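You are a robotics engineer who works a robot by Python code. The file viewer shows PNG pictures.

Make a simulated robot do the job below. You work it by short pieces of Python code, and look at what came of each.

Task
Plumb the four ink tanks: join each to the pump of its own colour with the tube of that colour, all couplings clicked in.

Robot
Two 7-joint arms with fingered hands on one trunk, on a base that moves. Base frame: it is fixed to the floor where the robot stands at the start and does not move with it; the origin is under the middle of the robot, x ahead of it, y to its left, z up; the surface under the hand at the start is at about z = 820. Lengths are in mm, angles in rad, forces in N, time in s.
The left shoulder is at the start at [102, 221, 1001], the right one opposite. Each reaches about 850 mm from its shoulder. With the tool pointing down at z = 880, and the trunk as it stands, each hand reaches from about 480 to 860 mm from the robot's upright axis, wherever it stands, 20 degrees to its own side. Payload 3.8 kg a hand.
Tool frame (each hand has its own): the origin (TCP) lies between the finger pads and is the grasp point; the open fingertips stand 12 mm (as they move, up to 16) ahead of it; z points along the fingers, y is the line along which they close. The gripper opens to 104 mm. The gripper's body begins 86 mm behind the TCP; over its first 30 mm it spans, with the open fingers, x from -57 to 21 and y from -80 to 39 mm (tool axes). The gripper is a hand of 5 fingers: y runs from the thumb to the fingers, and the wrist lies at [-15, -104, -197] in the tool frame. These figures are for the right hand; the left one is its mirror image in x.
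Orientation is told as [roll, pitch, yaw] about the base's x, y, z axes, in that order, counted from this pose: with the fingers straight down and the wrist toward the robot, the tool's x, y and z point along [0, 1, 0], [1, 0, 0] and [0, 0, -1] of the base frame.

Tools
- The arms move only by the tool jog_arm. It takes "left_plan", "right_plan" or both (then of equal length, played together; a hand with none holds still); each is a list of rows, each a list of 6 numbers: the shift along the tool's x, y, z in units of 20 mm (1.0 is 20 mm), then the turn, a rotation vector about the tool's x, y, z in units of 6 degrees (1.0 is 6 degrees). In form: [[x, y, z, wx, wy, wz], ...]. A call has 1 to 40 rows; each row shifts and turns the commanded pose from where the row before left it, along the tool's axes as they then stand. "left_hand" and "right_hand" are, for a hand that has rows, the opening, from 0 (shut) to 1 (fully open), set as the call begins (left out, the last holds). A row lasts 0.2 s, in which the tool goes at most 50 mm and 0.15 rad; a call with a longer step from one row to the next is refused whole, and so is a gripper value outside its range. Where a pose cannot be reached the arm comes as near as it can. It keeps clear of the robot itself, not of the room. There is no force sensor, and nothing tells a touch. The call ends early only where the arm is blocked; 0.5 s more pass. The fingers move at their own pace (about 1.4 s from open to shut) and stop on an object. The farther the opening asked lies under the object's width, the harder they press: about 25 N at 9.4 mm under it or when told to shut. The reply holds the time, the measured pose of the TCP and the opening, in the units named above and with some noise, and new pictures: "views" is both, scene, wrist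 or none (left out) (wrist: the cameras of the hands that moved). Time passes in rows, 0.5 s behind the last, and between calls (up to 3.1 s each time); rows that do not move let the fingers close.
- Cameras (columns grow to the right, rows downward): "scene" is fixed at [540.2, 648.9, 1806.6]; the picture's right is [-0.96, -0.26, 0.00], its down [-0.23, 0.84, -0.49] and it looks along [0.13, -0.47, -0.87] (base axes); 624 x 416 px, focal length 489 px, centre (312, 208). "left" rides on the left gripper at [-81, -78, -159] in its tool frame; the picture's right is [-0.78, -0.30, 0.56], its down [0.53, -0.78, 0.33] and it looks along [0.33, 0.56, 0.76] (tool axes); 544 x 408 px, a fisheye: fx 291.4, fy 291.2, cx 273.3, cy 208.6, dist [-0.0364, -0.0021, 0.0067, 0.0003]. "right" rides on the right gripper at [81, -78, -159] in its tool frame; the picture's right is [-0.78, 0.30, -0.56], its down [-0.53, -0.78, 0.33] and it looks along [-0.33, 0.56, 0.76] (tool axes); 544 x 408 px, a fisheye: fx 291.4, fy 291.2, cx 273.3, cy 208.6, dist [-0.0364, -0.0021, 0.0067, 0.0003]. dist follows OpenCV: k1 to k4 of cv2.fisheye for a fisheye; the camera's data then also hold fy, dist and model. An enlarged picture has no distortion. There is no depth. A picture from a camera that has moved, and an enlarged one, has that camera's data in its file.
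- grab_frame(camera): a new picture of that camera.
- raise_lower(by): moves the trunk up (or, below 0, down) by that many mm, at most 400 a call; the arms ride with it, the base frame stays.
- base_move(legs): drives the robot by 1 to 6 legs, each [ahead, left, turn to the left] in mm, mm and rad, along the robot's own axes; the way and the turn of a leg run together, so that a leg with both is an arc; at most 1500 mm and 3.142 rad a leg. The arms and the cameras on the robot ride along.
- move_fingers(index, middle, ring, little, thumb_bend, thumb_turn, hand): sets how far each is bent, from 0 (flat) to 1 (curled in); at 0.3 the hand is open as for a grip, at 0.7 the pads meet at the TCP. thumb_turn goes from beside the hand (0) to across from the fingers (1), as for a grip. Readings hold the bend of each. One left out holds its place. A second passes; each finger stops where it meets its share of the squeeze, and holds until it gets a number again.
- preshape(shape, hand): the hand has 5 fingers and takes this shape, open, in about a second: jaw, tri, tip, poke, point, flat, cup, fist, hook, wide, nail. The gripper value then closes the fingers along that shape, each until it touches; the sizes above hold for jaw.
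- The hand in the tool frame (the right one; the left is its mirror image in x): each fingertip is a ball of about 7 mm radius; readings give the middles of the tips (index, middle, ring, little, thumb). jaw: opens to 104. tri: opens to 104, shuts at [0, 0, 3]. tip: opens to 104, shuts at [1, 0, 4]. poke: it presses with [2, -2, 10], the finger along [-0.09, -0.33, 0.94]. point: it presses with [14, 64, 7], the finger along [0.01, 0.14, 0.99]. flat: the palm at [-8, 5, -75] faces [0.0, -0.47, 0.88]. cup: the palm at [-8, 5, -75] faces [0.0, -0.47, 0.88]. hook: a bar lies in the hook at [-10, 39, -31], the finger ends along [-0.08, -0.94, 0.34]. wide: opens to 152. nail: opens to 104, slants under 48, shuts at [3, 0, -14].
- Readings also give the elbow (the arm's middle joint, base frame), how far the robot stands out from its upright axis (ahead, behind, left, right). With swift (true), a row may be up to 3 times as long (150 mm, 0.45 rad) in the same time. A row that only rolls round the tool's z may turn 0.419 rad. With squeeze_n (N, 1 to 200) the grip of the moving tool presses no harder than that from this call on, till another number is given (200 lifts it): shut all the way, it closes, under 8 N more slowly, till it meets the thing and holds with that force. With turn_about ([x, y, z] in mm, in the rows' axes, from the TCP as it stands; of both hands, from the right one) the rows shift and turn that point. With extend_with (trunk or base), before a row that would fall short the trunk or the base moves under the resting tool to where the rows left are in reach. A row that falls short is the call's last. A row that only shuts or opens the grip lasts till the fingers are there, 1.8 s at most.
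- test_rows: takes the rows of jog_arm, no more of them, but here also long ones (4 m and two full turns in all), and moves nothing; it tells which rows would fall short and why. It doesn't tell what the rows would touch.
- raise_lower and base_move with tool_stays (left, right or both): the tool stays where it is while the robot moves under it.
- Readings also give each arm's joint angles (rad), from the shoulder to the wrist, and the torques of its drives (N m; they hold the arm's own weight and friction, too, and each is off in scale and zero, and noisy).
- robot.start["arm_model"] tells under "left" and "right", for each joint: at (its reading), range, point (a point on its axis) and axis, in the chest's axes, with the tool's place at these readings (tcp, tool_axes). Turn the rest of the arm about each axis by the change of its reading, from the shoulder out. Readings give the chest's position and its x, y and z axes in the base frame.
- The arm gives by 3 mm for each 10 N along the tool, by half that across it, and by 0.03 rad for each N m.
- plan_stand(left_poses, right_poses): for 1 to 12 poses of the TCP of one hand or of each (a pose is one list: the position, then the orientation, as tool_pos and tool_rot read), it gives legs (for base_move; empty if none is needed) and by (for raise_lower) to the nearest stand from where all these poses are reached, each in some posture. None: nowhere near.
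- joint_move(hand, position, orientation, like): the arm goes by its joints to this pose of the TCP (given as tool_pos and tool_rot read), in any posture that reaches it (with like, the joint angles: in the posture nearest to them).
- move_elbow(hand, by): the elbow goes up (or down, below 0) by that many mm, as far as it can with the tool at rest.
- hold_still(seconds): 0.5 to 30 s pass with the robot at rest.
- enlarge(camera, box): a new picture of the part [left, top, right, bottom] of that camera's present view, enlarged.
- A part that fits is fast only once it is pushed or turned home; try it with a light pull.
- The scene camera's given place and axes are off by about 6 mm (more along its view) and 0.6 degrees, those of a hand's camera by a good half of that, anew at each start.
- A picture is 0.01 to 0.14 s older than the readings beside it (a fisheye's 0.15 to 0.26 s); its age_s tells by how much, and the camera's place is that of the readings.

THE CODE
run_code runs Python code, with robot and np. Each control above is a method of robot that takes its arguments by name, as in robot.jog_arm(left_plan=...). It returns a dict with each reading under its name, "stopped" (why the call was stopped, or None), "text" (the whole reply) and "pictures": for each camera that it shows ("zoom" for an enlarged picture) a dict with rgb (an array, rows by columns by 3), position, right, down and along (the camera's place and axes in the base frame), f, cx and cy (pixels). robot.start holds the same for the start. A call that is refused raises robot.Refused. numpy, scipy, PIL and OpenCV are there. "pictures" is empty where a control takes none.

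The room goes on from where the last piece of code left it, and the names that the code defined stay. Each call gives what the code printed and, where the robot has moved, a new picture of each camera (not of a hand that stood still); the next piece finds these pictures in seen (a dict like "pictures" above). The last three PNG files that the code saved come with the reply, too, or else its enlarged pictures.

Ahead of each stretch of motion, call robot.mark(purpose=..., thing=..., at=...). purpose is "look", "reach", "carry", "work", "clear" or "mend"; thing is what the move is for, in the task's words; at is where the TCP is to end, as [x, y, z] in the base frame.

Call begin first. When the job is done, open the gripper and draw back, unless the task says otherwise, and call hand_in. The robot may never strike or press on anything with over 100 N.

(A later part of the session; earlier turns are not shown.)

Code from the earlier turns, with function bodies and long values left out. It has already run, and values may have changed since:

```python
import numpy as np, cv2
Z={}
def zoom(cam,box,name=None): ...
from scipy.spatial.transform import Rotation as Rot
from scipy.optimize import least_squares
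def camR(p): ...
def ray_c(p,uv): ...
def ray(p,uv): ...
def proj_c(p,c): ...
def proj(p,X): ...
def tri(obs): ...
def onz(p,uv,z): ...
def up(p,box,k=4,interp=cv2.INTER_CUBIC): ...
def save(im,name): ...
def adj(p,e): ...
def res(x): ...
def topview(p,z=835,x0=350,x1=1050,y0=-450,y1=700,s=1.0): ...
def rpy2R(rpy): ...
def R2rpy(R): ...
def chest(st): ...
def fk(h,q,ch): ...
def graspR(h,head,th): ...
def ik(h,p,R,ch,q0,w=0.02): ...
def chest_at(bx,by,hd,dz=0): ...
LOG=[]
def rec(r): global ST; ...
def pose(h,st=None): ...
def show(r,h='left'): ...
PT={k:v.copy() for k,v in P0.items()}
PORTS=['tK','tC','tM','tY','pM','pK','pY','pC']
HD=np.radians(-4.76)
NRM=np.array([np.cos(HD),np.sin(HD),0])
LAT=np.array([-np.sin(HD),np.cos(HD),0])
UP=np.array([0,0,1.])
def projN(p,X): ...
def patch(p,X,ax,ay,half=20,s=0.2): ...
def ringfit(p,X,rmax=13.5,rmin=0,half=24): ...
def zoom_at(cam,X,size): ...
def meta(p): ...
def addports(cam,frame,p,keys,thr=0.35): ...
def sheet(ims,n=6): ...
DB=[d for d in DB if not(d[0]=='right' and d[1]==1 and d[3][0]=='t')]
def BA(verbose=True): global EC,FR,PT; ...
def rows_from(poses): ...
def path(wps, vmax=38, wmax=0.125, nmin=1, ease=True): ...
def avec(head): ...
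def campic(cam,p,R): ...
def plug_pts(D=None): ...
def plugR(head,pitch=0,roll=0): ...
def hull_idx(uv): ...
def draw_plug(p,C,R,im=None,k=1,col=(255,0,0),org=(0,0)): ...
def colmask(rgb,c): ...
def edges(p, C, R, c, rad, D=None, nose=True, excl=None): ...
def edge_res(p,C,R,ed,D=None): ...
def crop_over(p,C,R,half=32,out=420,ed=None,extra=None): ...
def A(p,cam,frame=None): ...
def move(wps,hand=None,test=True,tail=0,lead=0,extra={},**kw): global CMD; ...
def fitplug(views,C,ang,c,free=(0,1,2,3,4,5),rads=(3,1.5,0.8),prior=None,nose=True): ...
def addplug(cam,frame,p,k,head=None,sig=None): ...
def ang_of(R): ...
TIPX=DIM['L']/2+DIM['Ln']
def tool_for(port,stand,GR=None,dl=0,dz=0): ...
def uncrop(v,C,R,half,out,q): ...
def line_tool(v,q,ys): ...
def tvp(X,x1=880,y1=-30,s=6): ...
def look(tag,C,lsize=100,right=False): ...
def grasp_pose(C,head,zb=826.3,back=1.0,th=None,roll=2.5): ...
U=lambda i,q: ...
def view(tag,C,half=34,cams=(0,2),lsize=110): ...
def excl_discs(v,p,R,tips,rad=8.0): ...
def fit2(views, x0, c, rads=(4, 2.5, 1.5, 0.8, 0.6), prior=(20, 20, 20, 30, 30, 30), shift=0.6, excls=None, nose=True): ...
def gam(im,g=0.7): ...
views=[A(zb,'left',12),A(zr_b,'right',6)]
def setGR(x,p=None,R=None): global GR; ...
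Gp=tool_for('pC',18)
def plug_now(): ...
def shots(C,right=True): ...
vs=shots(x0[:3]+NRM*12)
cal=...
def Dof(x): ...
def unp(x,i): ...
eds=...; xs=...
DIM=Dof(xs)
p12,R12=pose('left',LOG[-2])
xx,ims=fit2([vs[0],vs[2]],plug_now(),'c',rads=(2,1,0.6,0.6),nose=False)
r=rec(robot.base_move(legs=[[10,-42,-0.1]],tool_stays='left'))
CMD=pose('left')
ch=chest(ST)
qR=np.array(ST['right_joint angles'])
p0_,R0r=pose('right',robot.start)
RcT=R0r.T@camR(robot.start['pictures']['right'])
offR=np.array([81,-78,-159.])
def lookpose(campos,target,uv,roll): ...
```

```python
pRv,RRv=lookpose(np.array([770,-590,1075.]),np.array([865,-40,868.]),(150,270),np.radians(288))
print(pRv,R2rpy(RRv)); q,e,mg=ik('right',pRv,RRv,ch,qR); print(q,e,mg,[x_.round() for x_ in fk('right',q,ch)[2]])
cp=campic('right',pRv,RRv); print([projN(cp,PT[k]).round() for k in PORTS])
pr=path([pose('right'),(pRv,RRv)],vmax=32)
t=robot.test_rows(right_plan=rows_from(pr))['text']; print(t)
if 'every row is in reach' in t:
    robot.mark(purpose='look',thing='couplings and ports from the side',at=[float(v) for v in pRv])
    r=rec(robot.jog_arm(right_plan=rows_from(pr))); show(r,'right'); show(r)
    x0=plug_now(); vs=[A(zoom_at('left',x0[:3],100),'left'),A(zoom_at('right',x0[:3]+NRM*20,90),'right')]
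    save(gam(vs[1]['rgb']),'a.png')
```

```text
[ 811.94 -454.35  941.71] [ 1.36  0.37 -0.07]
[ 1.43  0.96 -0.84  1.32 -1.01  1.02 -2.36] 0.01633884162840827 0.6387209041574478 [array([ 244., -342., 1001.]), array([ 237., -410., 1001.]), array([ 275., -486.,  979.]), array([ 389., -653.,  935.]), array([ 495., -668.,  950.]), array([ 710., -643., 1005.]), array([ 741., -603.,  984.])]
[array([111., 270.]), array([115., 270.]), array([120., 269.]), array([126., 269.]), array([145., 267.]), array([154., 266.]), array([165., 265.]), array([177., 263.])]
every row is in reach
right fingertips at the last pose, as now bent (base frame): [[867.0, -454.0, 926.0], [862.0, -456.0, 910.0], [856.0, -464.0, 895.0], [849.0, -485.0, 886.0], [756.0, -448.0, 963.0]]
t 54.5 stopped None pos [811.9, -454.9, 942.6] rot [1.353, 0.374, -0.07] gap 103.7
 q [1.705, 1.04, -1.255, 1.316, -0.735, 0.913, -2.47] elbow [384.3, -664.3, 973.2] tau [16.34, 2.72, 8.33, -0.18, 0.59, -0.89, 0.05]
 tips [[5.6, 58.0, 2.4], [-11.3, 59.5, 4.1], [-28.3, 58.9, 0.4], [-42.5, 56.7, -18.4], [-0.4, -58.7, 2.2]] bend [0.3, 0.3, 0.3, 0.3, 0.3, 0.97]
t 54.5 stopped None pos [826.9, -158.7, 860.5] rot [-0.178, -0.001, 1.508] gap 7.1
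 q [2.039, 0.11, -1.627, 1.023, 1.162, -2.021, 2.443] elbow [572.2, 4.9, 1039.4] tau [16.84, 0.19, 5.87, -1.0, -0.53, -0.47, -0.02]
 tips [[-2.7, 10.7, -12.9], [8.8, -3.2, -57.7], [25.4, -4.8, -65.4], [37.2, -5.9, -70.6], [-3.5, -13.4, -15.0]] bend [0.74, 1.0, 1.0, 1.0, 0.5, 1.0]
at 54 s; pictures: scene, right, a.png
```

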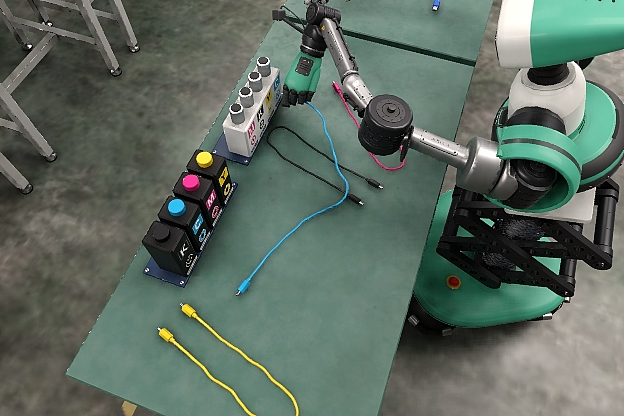

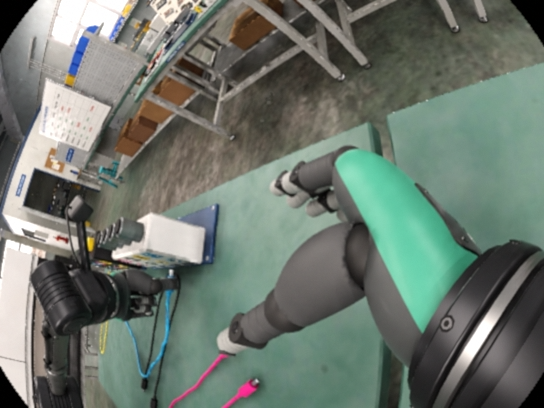

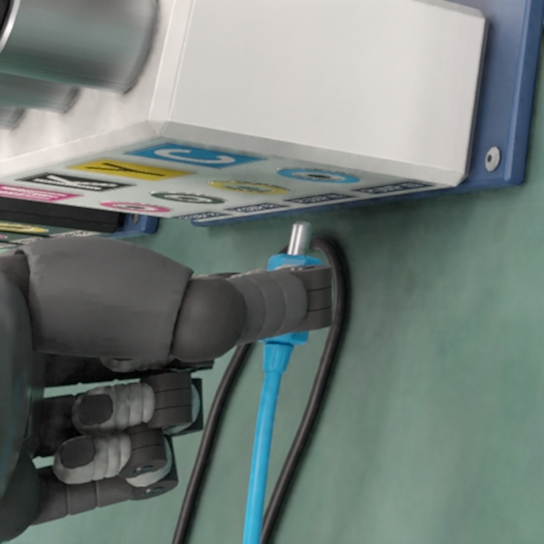

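```python
def virt(p,X,half=40,out=480,up=None):
    d=np.array(X,float)-p['position']; D=np.linalg.norm(d); d/=D
    u=UP if up is None else up
    r_=np.cross(d,u); r_/=np.linalg.norm(r_); dn=np.cross(d,r_)
    f=out/2/half*D; c=(out-1)/2
    uu,vv=np.meshgrid(np.arange(out),np.arange(out))
    Xw=p['position']+d*D+((uu-c)[...,None]*r_+(vv-c)[...,None]*dn)/f*D
    m=projN(p,Xw).astype('f4')
    return dict(position=p['position'],right=r_,down=dn,along=d,f=f,cx=c,cy=c,rgb=cv2.remap(p['rgb'],m[...,0],m[...,1],cv2.INTER_CUBIC))
pz=zoom_at('right',PT['pY'],80); ims=addports('right',20,pz,PORTS[4:],thr=0.3)
DB.append(('right',20,meta(pz),'sc6',projN(A(pz,'right'),PT['sc6']),1e3))
BA(); RFIX=meta(A(pz,'right',20)); save(sheet(ims,4),'b.png')
def rzoom(X,size=70):
    full=robot.grab_frame(camera='right')['pictures']['right']; q=dict(full)
    for k in('position','right','down','along'): q[k]=RFIX[k]
    u,v=projN(q,X); l=np.clip(u-size/2,0,544-size); t=np.clip(v-size/2,0,408-size)
    z=dict(zoom('right',[round(l),round(t),round(l+size),round(t+size)]))
    for k in('position','right','down','along'): z[k]=RFIX[k]
    return z
x0=plug_now(); vr=virt(rzoom(x0[:3]+NRM*12),x0[:3]+NRM*12,half=45,out=540); vl=A(zoom_at('left',x0[:3],100),'left')
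x,ims=fit2([vl,vr],x0,'c',rads=(3,2,1,0.6,0.6),shift=0.8); print(x); setGR(x)
tip=x[:3]+plugR(*x[3:6])[:,0]*TIPX; print('tip-port (n,l,z)',[(tip-PT['pC'])@v for v in (NRM,LAT,UP)])
im=crop_over(vr,x0[:3]+NRM*12,np.zeros((3,3)),half=45,out=900,extra=[(PT['pC'],(0,255,0)),(PT['pY'],(0,255,0)),(tip,(255,0,0))])
save(gam(np.hstack(ims)),'a.png'); save(gam(im),'c.png')
```

```text
cost 24.84609417546044 n 118 zport,zplug [868.01 827.26] [1.99 2.03]
scene [-3.17  2.56 -1.79] [ 0.36 -0.25 -0.18]
right [3.65 3.02 3.1 ] [ 0.18  0.1  -0.08]
left [ 0.55  1.47 -0.41] [-0.01  0.01 -0.39]
tK [901.15 324.32 868.02]; tC [896.24 262.66 868.03]; tM [891.65 200.92 868.02]; tY [886.82 139.13 868.01]; pM [875.19  -9.37 868.  ]; pK [871.08 -61.16 868.02]; pY [ 867.04 -112.99  868.  ]; pC [ 862.95 -164.8   867.99]; y1 [899.06 474.33 827.3 ]; y2 [874.89 414.96 827.28]; c1 [798.39 374.62 827.01]; k1 [605.01  63.59 827.18]; k2 [580.02   4.76 827.18]; m1 [ 731.42 -265.78  827.25]; m2 [ 680.56 -304.33  827.25]; c2 [824.51 316.24 827.06]; 
outliers [('left', 0, 'k1t', np.float64(2.2)), ('left', 0, 'k2t', np.float64(1.4)), ('left', 2, 'c2', np.float64(1.1)), ('scene', 0, 'm1', np.float64(1.0)), ('left', 0, 'c1t', np.float64(1.0))]
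frames {('right', 0): ([0.6, 0.2, 0.1], [0.06, 0.05, -0.03]), ('right', 1): ([-0.3, 0.1, -0.0], [-0.03, -0.06, -0.01]), ('right', 2): ([0.0, -0.1, 0.1], [0.0, 0.03, 0.03]), ('right', 20): ([0.0, -0.0, 0.0], [0.0, 0.0, -0.0])}
[ 823.53 -158.08  868.27   -2.26   -2.36   -3.68    0.      0.      3.89   -0.46]
in hand: C [ 1.97  0.42 -8.25] tip [-21.59   0.98  -3.  ] theta_eff 12.6 yaw 1.3
tip-port (n,l,z) [np.float64(-15.730159259267156), np.float64(4.4754240488611), np.float64(-0.7099081827077498)]
at 54 s; pictures: b.png, a.png, c.png
```

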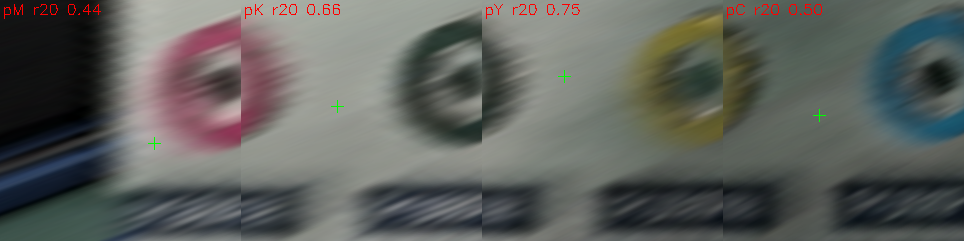

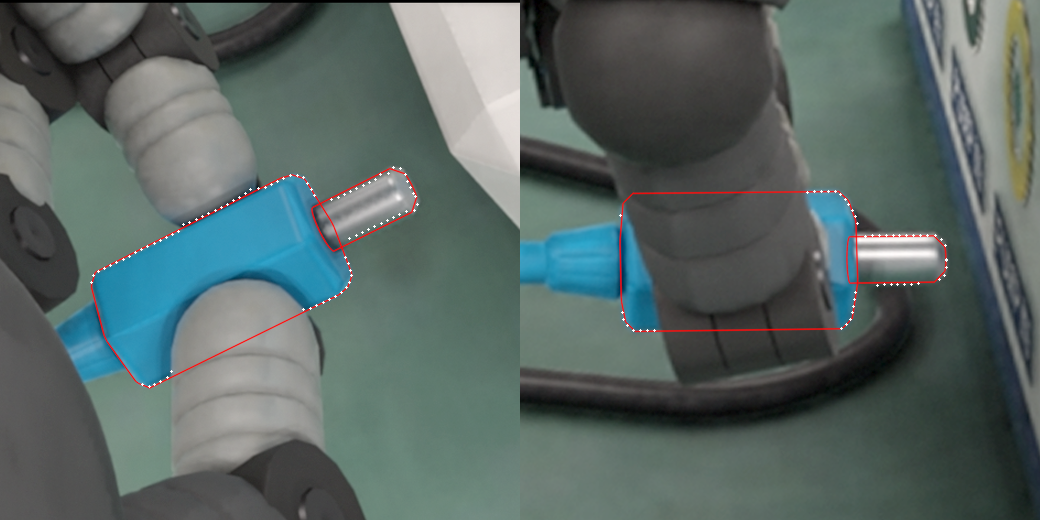

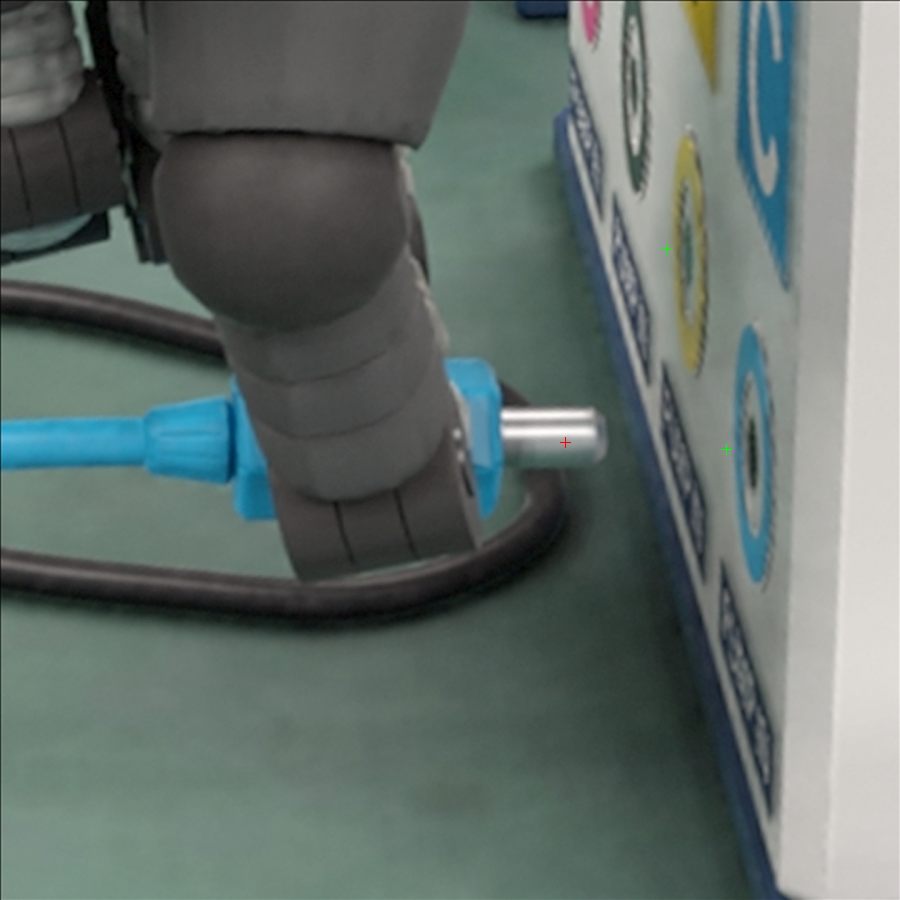

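```python
DB=[d for d in DB if not(d[0]=='right' and d[1]==20)]
Xc=x0[:3]+NRM*12
def onface(v,uv,port):
    o,d=ray(v,uv); return o+d*((PT[port]-o)@NRM)/(d@NRM)
pzA=dict(pz); pzA.update({k:RFIX[k] for k in('position','right','down','along')})
ims=[]
seeds={k:onface(vr,uncrop(vr,Xc,np.zeros((3,3)),45,900,q),k) for k,q in [('pC',(754,456)),('pY',(690,254)),('pK',(635,92))]}
seeds['pM']=PT['pM']+seeds['pK']-PT['pK']
for k,Xs in seeds.items():
    uv,c,im,off=ringfit(pzA,Xs); print(k,c,off); ims.append(im)
    if c<0.3: DB.append(('right',20,meta(pz),k,uv,0.5))
BA(); RFIX=meta(A(pz,'right',20)); save(sheet(ims,4),'b.png')
def measure(port,c,x0=None,rads=(3,2,1,0.6,0.6),scene=False,nose=True):
    x0=plug_now() if x0 is None else x0; Xc=x0[:3]+NRM*10
    vr=virt(rzoom(Xc),Xc,half=45,out=540); vl=A(zoom_at('left',x0[:3],100),'left'); V=[vl,vr]
    if scene: V.append(A(zoom_at('scene',Xc,104),'scene'))
    x,ims=fit2(V,x0,c,rads=rads,shift=0.5,nose=nose); print(x); setGR(x)
    tip=x[:3]+plugR(*x[3:6])[:,0]*TIPX; print('tip-port (n,l,z)',np.array([(tip-PT[port])@v for v in (NRM,LAT,UP)]),'dyaw',round(x[3]-np.degrees(HD),1),'pitch',round(x[4],1))
    ims.append(crop_over(vr,Xc,np.zeros((3,3)),half=40,out=520,extra=[(PT[port],(0,255,0)),(tip,(255,0,0))]))
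    save(gam(np.hstack(ims)),'a.png'); return x,V
x,V=measure('pC','c',x0=x[:6])
```

```text
pC 0.1643105298280716 [-0.83 -0.04]
pY 0.36153385043144226 [-2.71  0.92]
pK 0.2555427551269531 [-0.35 -0.79]
pM 0.34146353602409363 [-0.43 -0.16]
cost 26.436965972939483 n 119 zport,zplug [867.42 826.6 ] [1.18 1.25]
scene [-3.04  2.48 -2.27] [ 0.35 -0.26 -0.2 ]
right [3.59 4.1  3.35] [ 0.21  0.12 -0.06]
left [ 0.98  1.65 -0.18] [-0.01  0.01 -0.41]
tK [901.48 324.43 867.42]; tC [896.59 262.7  867.43]; tM [891.98 200.91 867.42]; tY [887.16 139.07 867.42]; pM [875.56  -9.55 867.4 ]; pK [871.45 -61.39 867.43]; pY [ 867.44 -113.27  867.41]; pC [ 863.39 -165.14  867.38]; y1 [899.35 474.6  826.66]; y2 [875.17 415.16 826.64]; c1 [798.6  374.74 826.36]; k1 [605.09  63.35 826.52]; k2 [580.11   4.49 826.53]; m1 [ 731.72 -266.18  826.6 ]; m2 [ 680.84 -304.82  826.6 ]; c2 [824.76 316.32 826.41]; 
outliers [('left', 0, 'k1t', np.float64(2.2)), ('left', 0, 'k2t', np.float64(1.4)), ('left', 2, 'c2', np.float64(1.1)), ('left', 0, 'c1t', np.float64(1.0)), ('left', 2, 'tC', np.float64(1.0))]
frames {('right', 0): ([0.5, -0.1, 0.2], [0.09, 0.05, -0.04]), ('right', 1): ([-0.3, -0.1, -0.0], [0.01, -0.05, -0.01]), ('right', 2): ([0.1, -0.2, 0.1], [0.03, 0.05, 0.04]), ('right', 20): ([-0.0, 0.7, -0.1], [-0.08, -0.02, -0.01])}
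[ 824.02 -158.56  868.53   -1.7    -2.74   -2.8     0.      0.      1.31   -0.09]
in hand: C [ 1.42 -0.03 -8.42] tip [-22.11   0.76  -3.01] theta_eff 12.9 yaw 1.9
tip-port (n,l,z) [-15.69   4.57  -0.  ] dyaw 3.1 pitch -2.7
at 54 s; pictures: b.png, a.png
```

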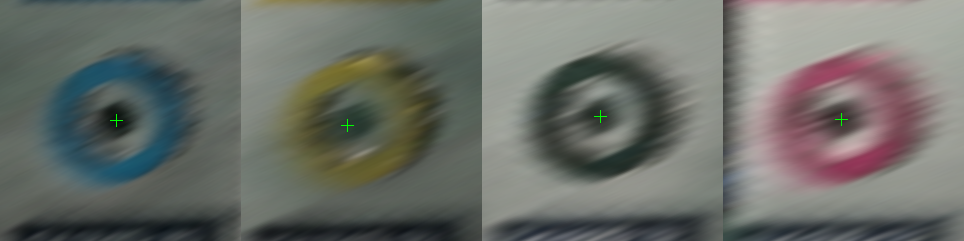

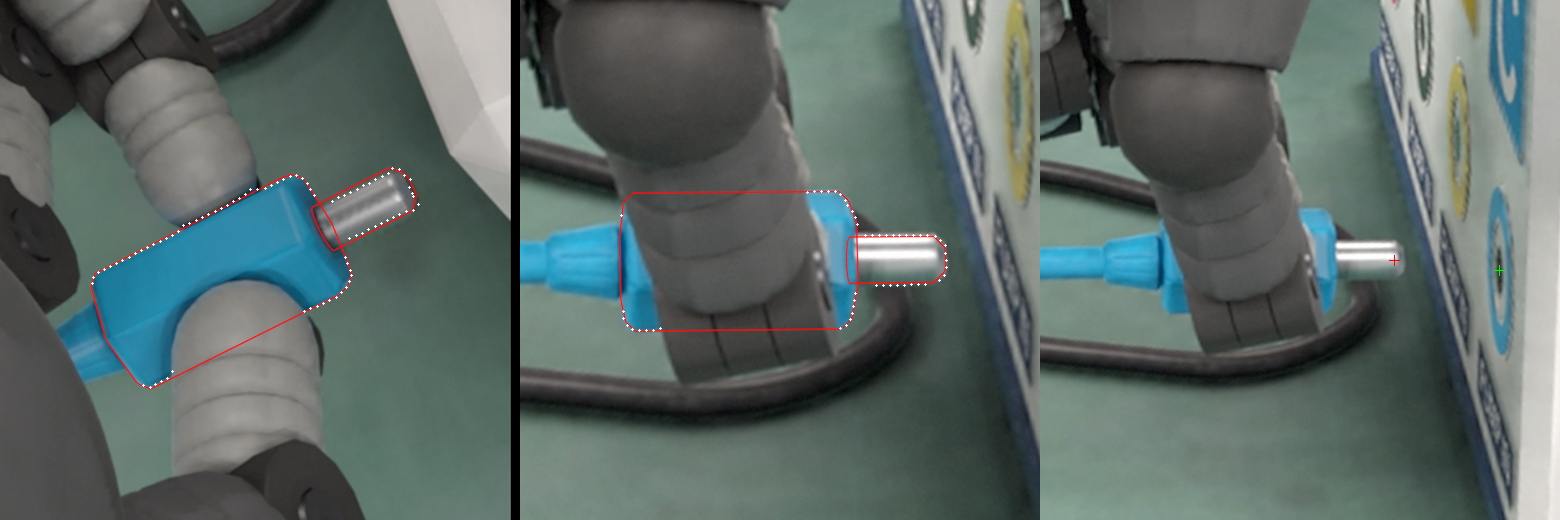

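```python
def corr(port,x,stand,gain_ang=1.0,dl=0,dz=0):
    # new commanded pose that takes the measured plug x onto the port axis
    a=plugR(*x[3:6])[:,0]; tip=x[:3]+a*TIPX
    v=np.cross(a,NRM); Rc=Rot.from_rotvec(v*gain_ang).as_matrix()
    tgt=PT[port]-NRM*stand+LAT*dl+UP*dz
    p,R=pose('left'); pn=tgt+Rc@(p-tip)
    return CMD[0]+(pn-p),Rc@CMD[1]
G1=corr('pC',x,11,0.85); G2=corr('pC',x,4,0.85)
robot.mark(purpose='carry',thing='cyan coupling to the cyan pump port',at=[float(v) for v in G2[0]])
r=move([G1,G2],vmax=5)
def side(port,c,half=30,out=700,fit=True,nose=True):
    x0=plug_now(); Xc=PT[port]-NRM*14; vr=virt(rzoom(Xc),Xc,half=half,out=out)
    tip0=x0[:3]+plugR(*x0[3:6])[:,0]*TIPX; print('pred tip-port (n,l,z)',np.array([(tip0-PT[port])@v for v in (NRM,LAT,UP)]),'ang',x0[3:5])
    im=vr['rgb'].copy()
    draw_plug(vr,x0[:3],plugR(*x0[3:6]),im)
    for t in np.arange(-40,1,4):
        q=projN(vr,PT[port]+NRM*t); cv2.drawMarker(im,(int(round(q[0])),int(round(q[1]))),(0,255,0),0,6)
    zl=zoom('left',[225,205,325,305])['rgb']
    save(gam(np.hstack([im,vr['rgb'],cv2.resize(zl,(out,out))])),'a.png'); return vr
vr=side('pC','c',out=620)
```

```text
5 rows; meas-cmd [-0.32  0.3  -0.45] [0.08 0.26 0.13]
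t 56.6 stopped None pos [837.9, -162.9, 859.4] rot [-0.214, -0.002, 1.465] gap 7.1
 q [2.072, 0.103, -1.698, 1.025, 1.197, -1.943, 2.436] elbow [570.7, 1.3, 1046.7] tau [17.85, 1.41, 5.98, -1.15, -0.54, -0.47, 0.04]
 tips [[-2.7, 10.7, -12.9], [8.8, -3.2, -57.7], [25.4, -4.8, -65.4], [37.2, -5.9, -70.6], [-3.5, -13.4, -15.0]] bend [0.74, 1.0, 1.0, 1.0, 0.5, 1.0]
pred tip-port (n,l,z) [-4.61  0.39 -0.34] ang [-4.17 -0.68]
at 57 s; pictures: scene, left, a.png
```

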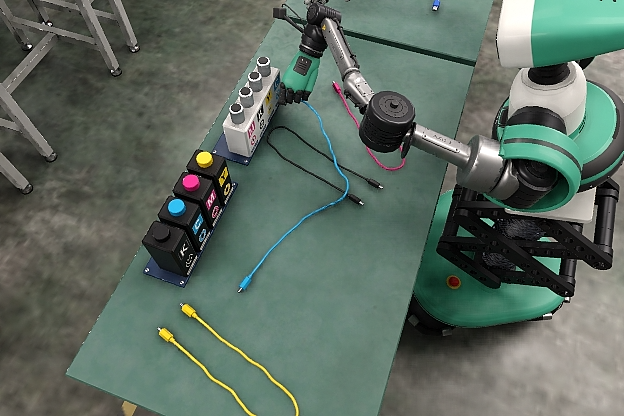

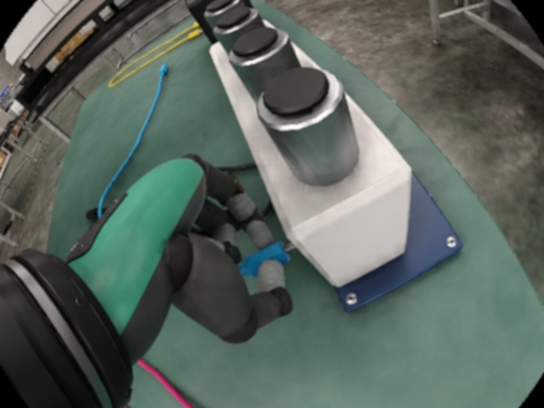

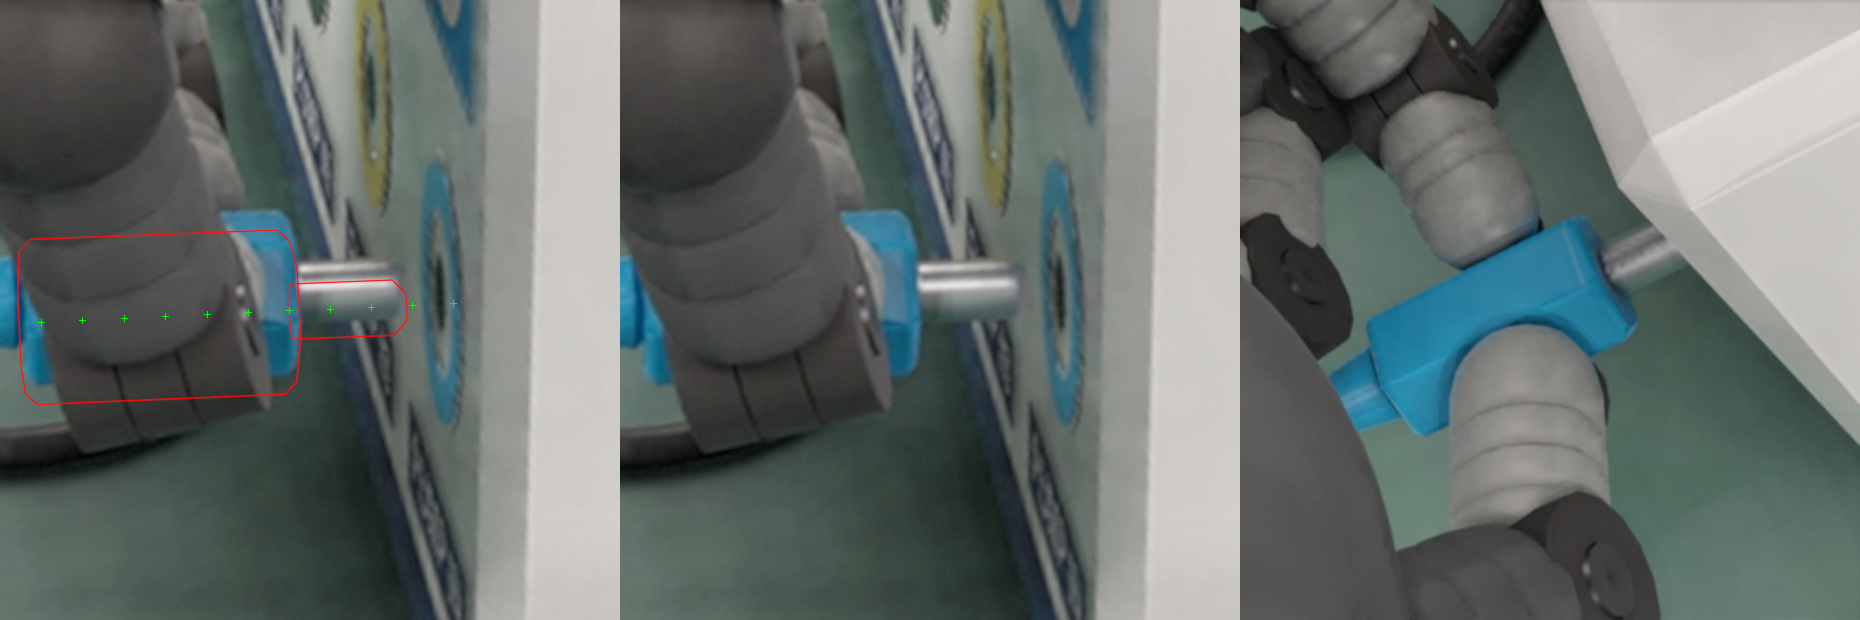

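```python
robot.mark(purpose='work',thing='cyan coupling into the cyan pump port',at=[float(v) for v in CMD[0]+NRM*17])
r=move([(CMD[0]+NRM*9-LAT*0.2,CMD[1])],vmax=3.5)
vr=side('pC','c',out=620)
```

```text
4 rows; meas-cmd [-1.57  1.04 -1.05] [0.12 0.08 0.19]
t 57.9 stopped None pos [845.6, -163.1, 858.8] rot [-0.217, -0.003, 1.466] gap 6.8
 q [2.066, 0.079, -1.705, 0.967, 1.183, -1.925, 2.409] elbow [566.5, -7.4, 1044.6] tau [18.52, 0.66, 6.21, -0.94, -1.06, 0.33, 0.13]
 tips [[-2.7, 10.7, -12.9], [8.2, -2.2, -58.0], [25.4, -4.8, -65.4], [37.2, -5.9, -70.6], [-3.5, -13.4, -15.0]] bend [0.74, 1.0, 1.0, 1.0, 0.5, 1.0]
pred tip-port (n,l,z) [ 3.05  0.84 -0.88] ang [-4.11 -0.5 ]
at 58 s; pictures: scene, left, a.png
```

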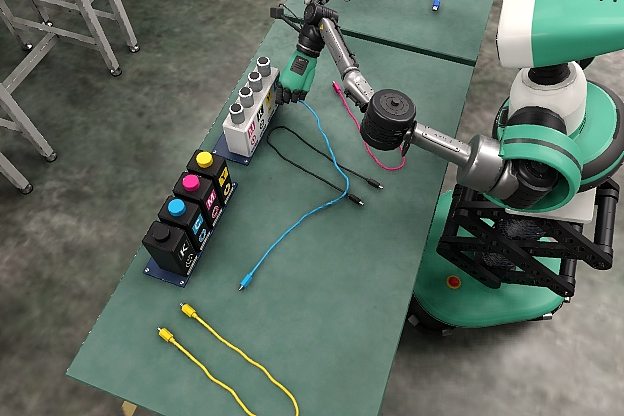

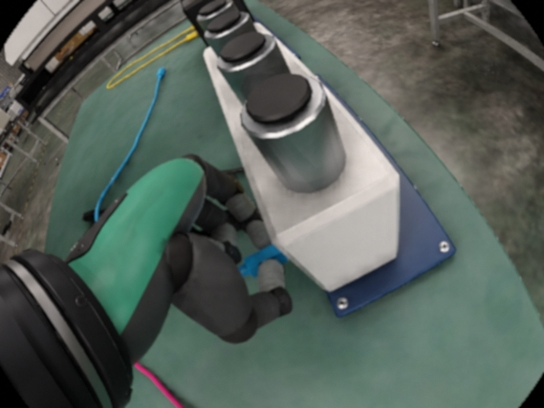

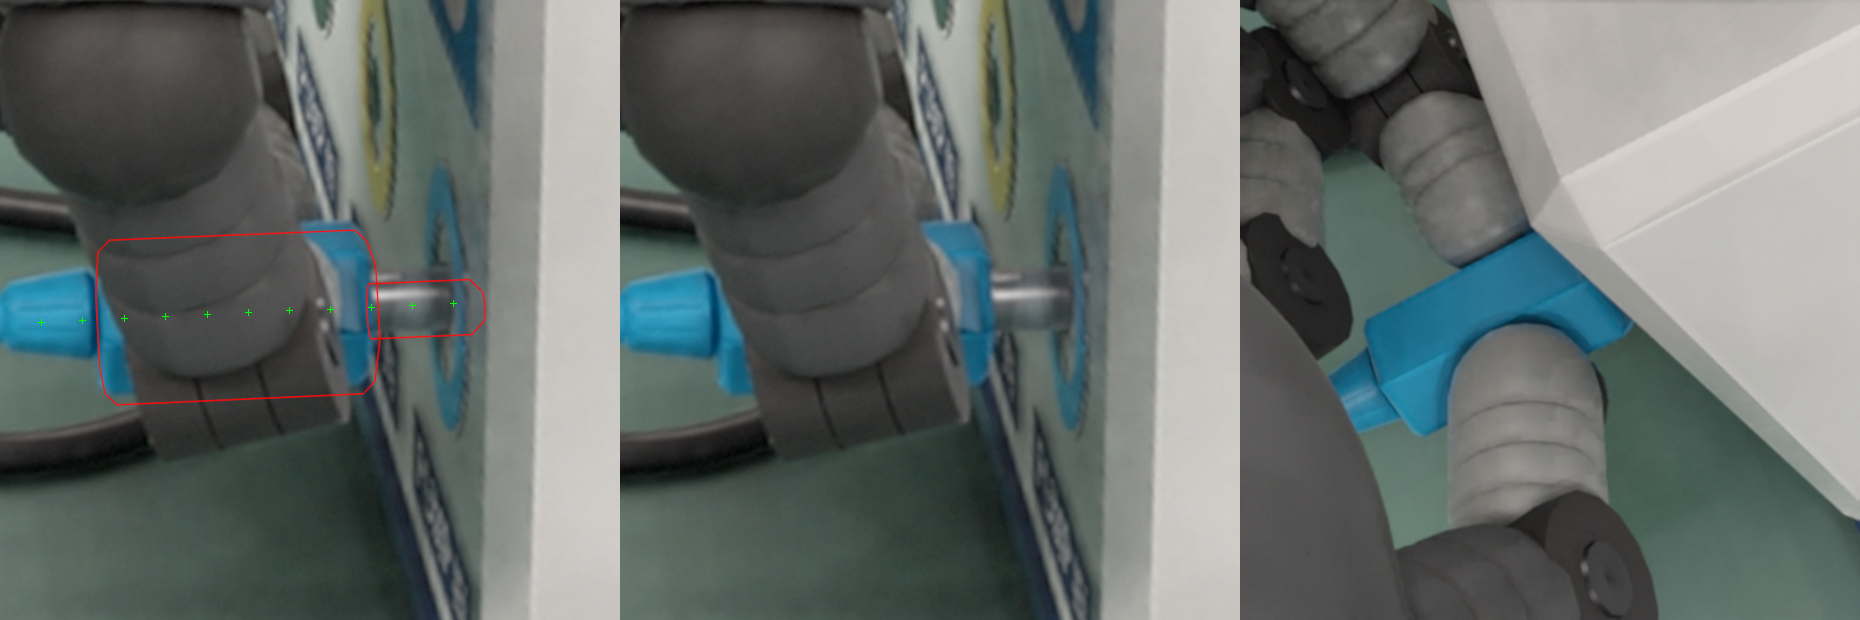

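```python
r=move([(CMD[0]+NRM*10,CMD[1])],vmax=3.5)
vr=side('pC','c',out=620)
```

```text
5 rows; meas-cmd [-5.23  1.67 -1.75] [0.24 0.18 0.19]
t 59.1 stopped None pos [851.9, -163.3, 858.1] rot [-0.215, -0.005, 1.466] gap 6.1
 q [2.061, 0.051, -1.707, 0.906, 1.175, -1.911, 2.375] elbow [567.6, -14.1, 1044.9] tau [20.44, 2.09, 5.85, -3.0, -2.41, 1.81, 0.3]
 tips [[-2.4, 11.2, -11.3], [8.2, -2.2, -58.0], [25.4, -4.8, -65.4], [37.2, -5.9, -70.6], [-0.6, -12.2, -14.9]] bend [0.74, 1.0, 1.0, 1.0, 0.5, 1.0]
pred tip-port (n,l,z) [ 9.36  1.15 -1.62] ang [-4.11 -0.61]
at 59 s; pictures: scene, left, a.png
```

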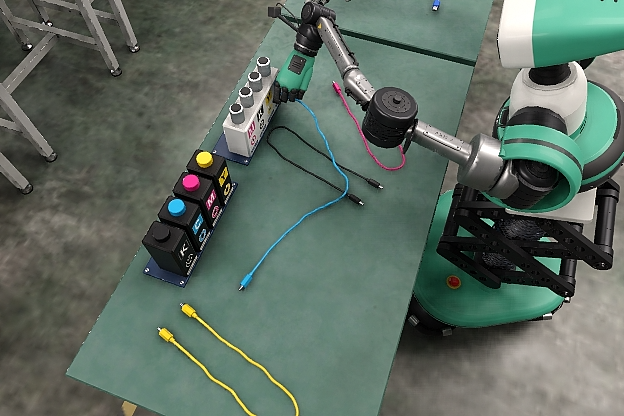

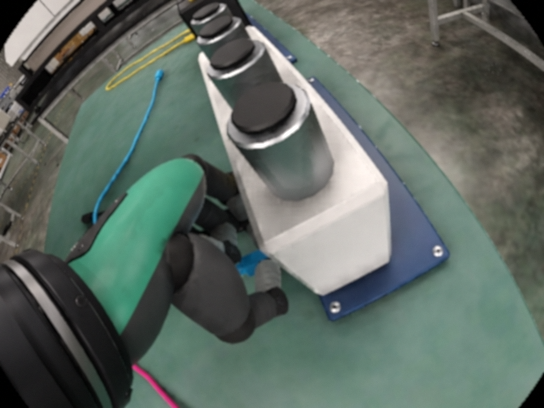

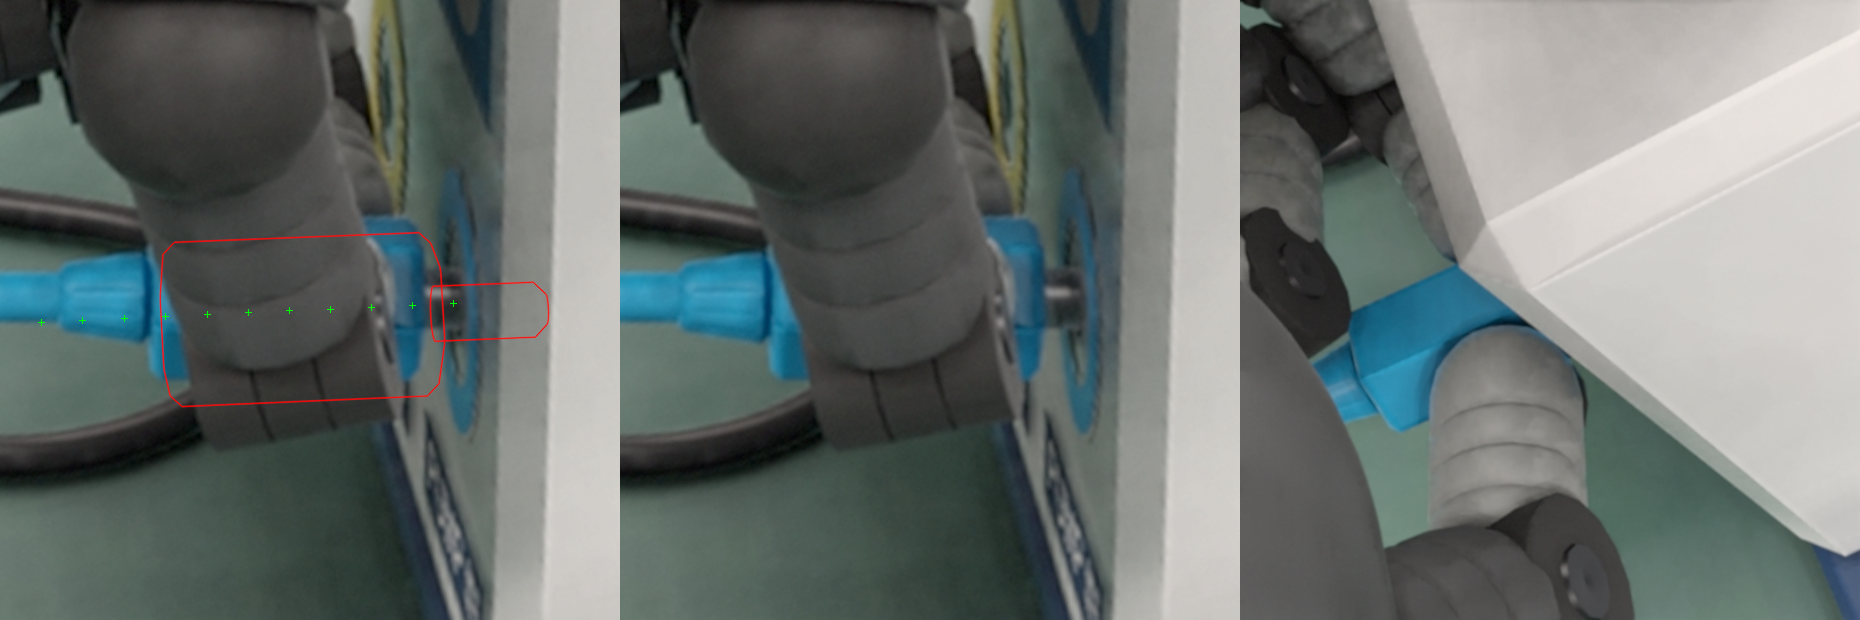

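```python
def jac(h,st,X=None):
    q=np.array(st[h+'_joint angles']); ch=chest(st); P,R,_=fk(h,q,ch); J=np.zeros((6,7))
    for i in range(7):
        dq=q.copy(); dq[i]+=1e-4; P2,R2,_=fk(h,dq,ch); J[:3,i]=(P2-P)/1e-4/1000; J[3:,i]=Rot.from_matrix(R2@R.T).as_rotvec()/1e-4
    return J
def force(st,ref):
    dt=np.array(st['left_joint torques'])-np.array(ref['left_joint torques']); J=jac('left',st)[:3]
    w=1/np.array([.8,.8,.5,.5,.15,.15,.1]); F=np.linalg.lstsq(J.T*w[:,None],dt*w,rcond=None)[0]
    return np.array([F@NRM,F@LAT,F@UP])
REF=LOG[-3]
print(force(LOG[-2],REF),force(LOG[-1],REF))
```

```text
[ 3.76 -1.63  0.59] [13.08 -1.26  0.84]
at 59 s; pictures: none, as the robot has not moved
```

```python
r=move([(CMD[0]+NRM*3-UP*1.2,CMD[1])],vmax=2,ease=False)
print('F',force(ST,REF)); vr=side('pC','c',out=620)
```

```text
2 rows; meas-cmd [-4.62  2.02 -0.15] [ 0.11 -0.03  0.24]
t 59.8 stopped None pos [855.5, -163.2, 858.5] rot [-0.219, -0.003, 1.467] gap 6.1
 q [2.058, 0.037, -1.709, 0.874, 1.168, -1.902, 2.361] elbow [570.6, -18.8, 1042.9] tau [19.58, 0.98, 5.44, -2.78, -2.35, 1.79, 0.32]
 tips [[-2.4, 11.2, -11.3], [8.2, -2.2, -58.0], [25.4, -4.8, -65.4], [37.2, -5.9, -70.6], [-0.6, -12.2, -14.9]] bend [0.74, 1.0, 1.0, 1.0, 0.5, 1.0]
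F [12.91 -1.23  0.06]
pred tip-port (n,l,z) [12.91  1.58 -1.14] ang [-4.06 -0.39]
at 60 s; pictures: scene, left, a.png
```

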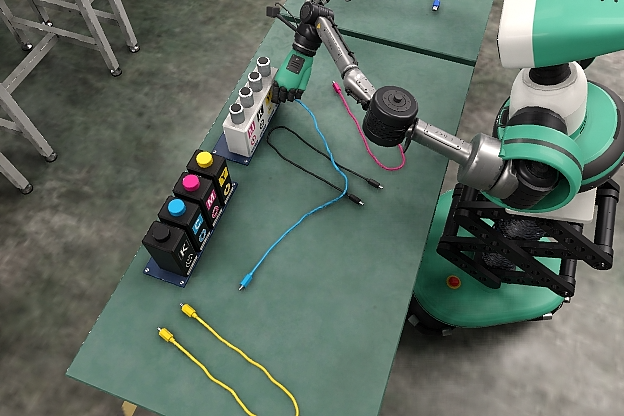

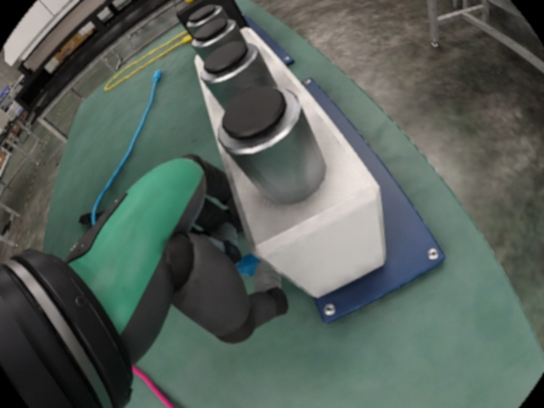

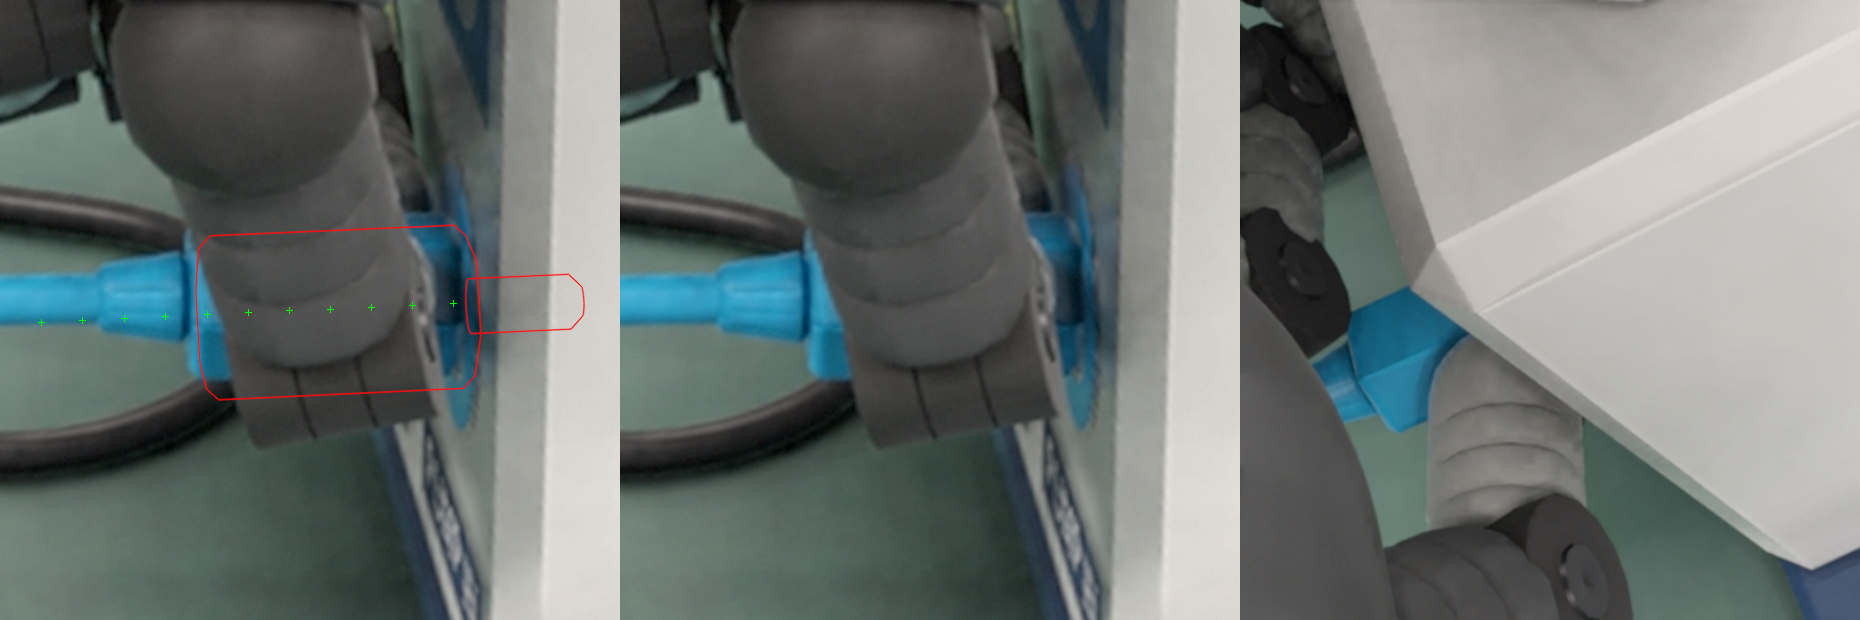

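```python
r=move([(CMD[0]-NRM*8.5,CMD[1])],vmax=4.5,ease=False)
print('F',force(ST,REF)); vr=side('pC','c',out=620)
```

```text
2 rows; meas-cmd [ 2.65 -0.18  0.65] [ 0.21 -0.16  0.13]
t 60.7 stopped None pos [854.3, -164.7, 859.3] rot [-0.221, -0.005, 1.465] gap 6.2
 q [2.059, 0.059, -1.7, 0.922, 1.168, -1.913, 2.384] elbow [569.3, -11.2, 1040.2] tau [16.37, -0.56, 5.52, -0.6, 0.17, -1.13, -0.19]
 tips [[-2.5, 9.2, -13.1], [8.2, -2.2, -58.0], [25.4, -4.8, -65.4], [37.2, -5.9, -70.6], [-3.2, -13.6, -14.8]] bend [0.74, 1.0, 1.0, 1.0, 0.5, 1.0]
F [-4.39 -0.12 -1.25]
pred tip-port (n,l,z) [11.83 -0.07 -0.29] ang [-4.17 -0.27]
at 61 s; pictures: scene, a.png
```

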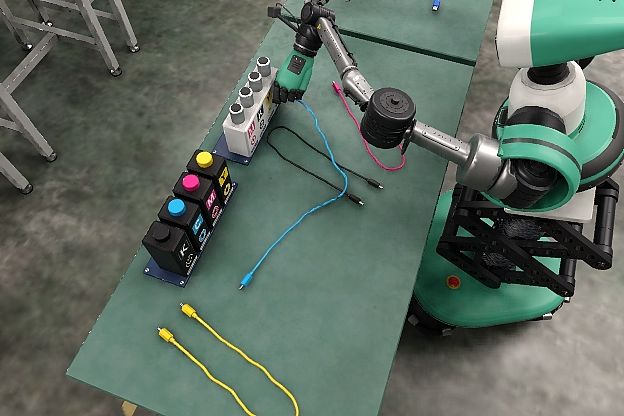

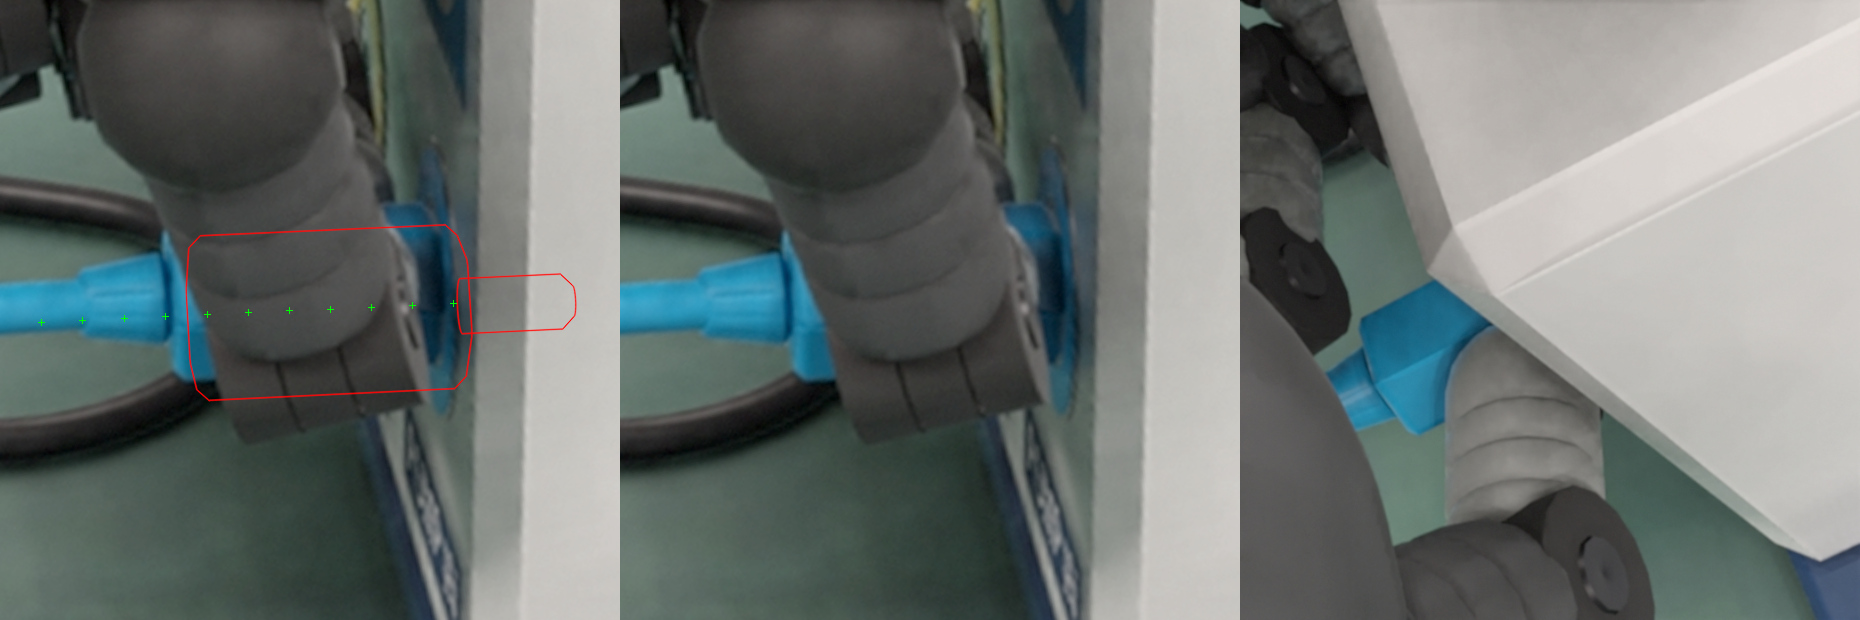

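```python
def locate(uv,c,head,z=None,cam='scene'):
    z=z or PT['y1'][2]
    full=A(robot.grab_frame(camera=cam)['pictures'][cam],cam); C=onz(full,uv,z)
    v=A(zoom_at(cam,C,104),cam)
    best=None
    x,eds=fitplug([v],C,[head,0,0],c,free=(0,1,3),rads=(5,3,1.5,0.8))
    im=np.hstack([crop_over(v,x[:3],plugR(*x[3:]),ed=eds[0],out=500),topview(v,z=823,x0=x[0]-50,x1=x[0]+50,y0=x[1]-50,y1=x[1]+50,s=5)[:500,:500]])
    print(x); return x,im
xc1,im=locate((244,285),'c',68); save(gam(im),'a.png')
ch=chest(ST); q0=np.array(ST['left_joint angles'])
def chk(name,C,head,th=20,ch=None,q0=None,zb=828):
    ch=ch or chest(ST); q0=np.array(ST['left_joint angles']) if q0 is None else q0
    G=grasp_pose(C,head,zb=zb,th=th,roll=0); q,e,mg=ik('left',G[0],G[1],ch,q0); print(name,q,'err',round(e,1),'margin',round(mg,2),'elbow',fk('left',q,ch)[2][3].round()); return q
qk=np.array([1.74,.58,-1.46,1.46,2.19,-1.62,-.95])
chk('c1',xc1[:3],xc1[3]); chk('c1 wrap',xc1[:3],xc1[3],q0=np.array([1.7,.9,-1.4,1.2,2.2,-1.0,-2.5])); chk('c1 -15',xc1[:3],xc1[3]-15)
chk('tC',PT['tC']-NRM*8,-4.76,12,zb=872); chk('tK',PT['tK']-NRM*8,-4.76,12,zb=872); chk('y1',PT['y1'],-22); chk('y2',PT['y2'],-22); chk('k1',PT['k1'],156,q0=qk)
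for b in [(160,-177,0.1),(160,-177,0.3),(160,-250,0.2),(100,-177,0)]:
    print(b); chk('c1',xc1[:3],xc1[3],ch=chest_at(*b))
```

```text
[784.87 328.57 826.66  73.11   0.     0.  ]
c1 [ 2.06  0.73 -2.06  0.63  1.43 -1.96  2.84] err 0.0 margin 0.05 elbow [ 535.  179. 1024.]
c1 wrap [ 2.31  0.87 -2.35  1.11  1.57 -1.84 -3.  ] err 49.8 margin 0.0 elbow [ 501.  218. 1061.]
c1 -15 [ 2.13  0.91 -2.02  0.99  1.29 -1.9   2.78] err 0.0 margin 0.1 elbow [ 504.  221. 1033.]
tC [ 2.05  0.93 -1.66  1.11  0.97 -1.57  1.81] err 0.0 margin 0.44 elbow [ 501.  225. 1026.]
tK [ 1.99  0.94 -1.57  0.92  0.92 -1.48  1.65] err 0.0 margin 0.53 elbow [ 501.  226. 1018.]
y1 [ 1.85  0.85 -1.31  0.19  1.17 -0.86  0.82] err 5.0 margin 0.16 elbow [518. 206. 996.]
y2 [ 1.76  1.2  -1.37  0.98  1.02 -1.03  1.3 ] err 0.0 margin 0.94 elbow [441. 277. 987.]
k1 [ 1.89  1.25 -1.57  1.74  2.27 -1.73 -1.23] err 0.0 margin 0.28 elbow [431. 283. 999.]
(160, -177, 0.1)
c1 [ 1.91  0.27 -1.68  0.19  1.07 -1.93  2.66] err 15.3 margin 0.08 elbow [521. 129. 999.]
(160, -177, 0.3)
c1 [ 1.9   0.03 -1.55  0.19  0.95 -1.85  2.69] err 44.0 margin 0.16 elbow [ 477.  129. 1000.]
(160, -250, 0.2)
c1 [ 1.9   0.25 -1.63  0.19  0.99 -1.78  2.59] err 43.5 margin 0.16 elbow [490.  86. 999.]
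(100, -177, 0)
c1 [ 1.91  0.36 -1.66  0.19  1.05 -1.84  2.67] err 41.1 margin 0.16 elbow [ 484.  119. 1000.]
at 61 s; pictures: a.png
```

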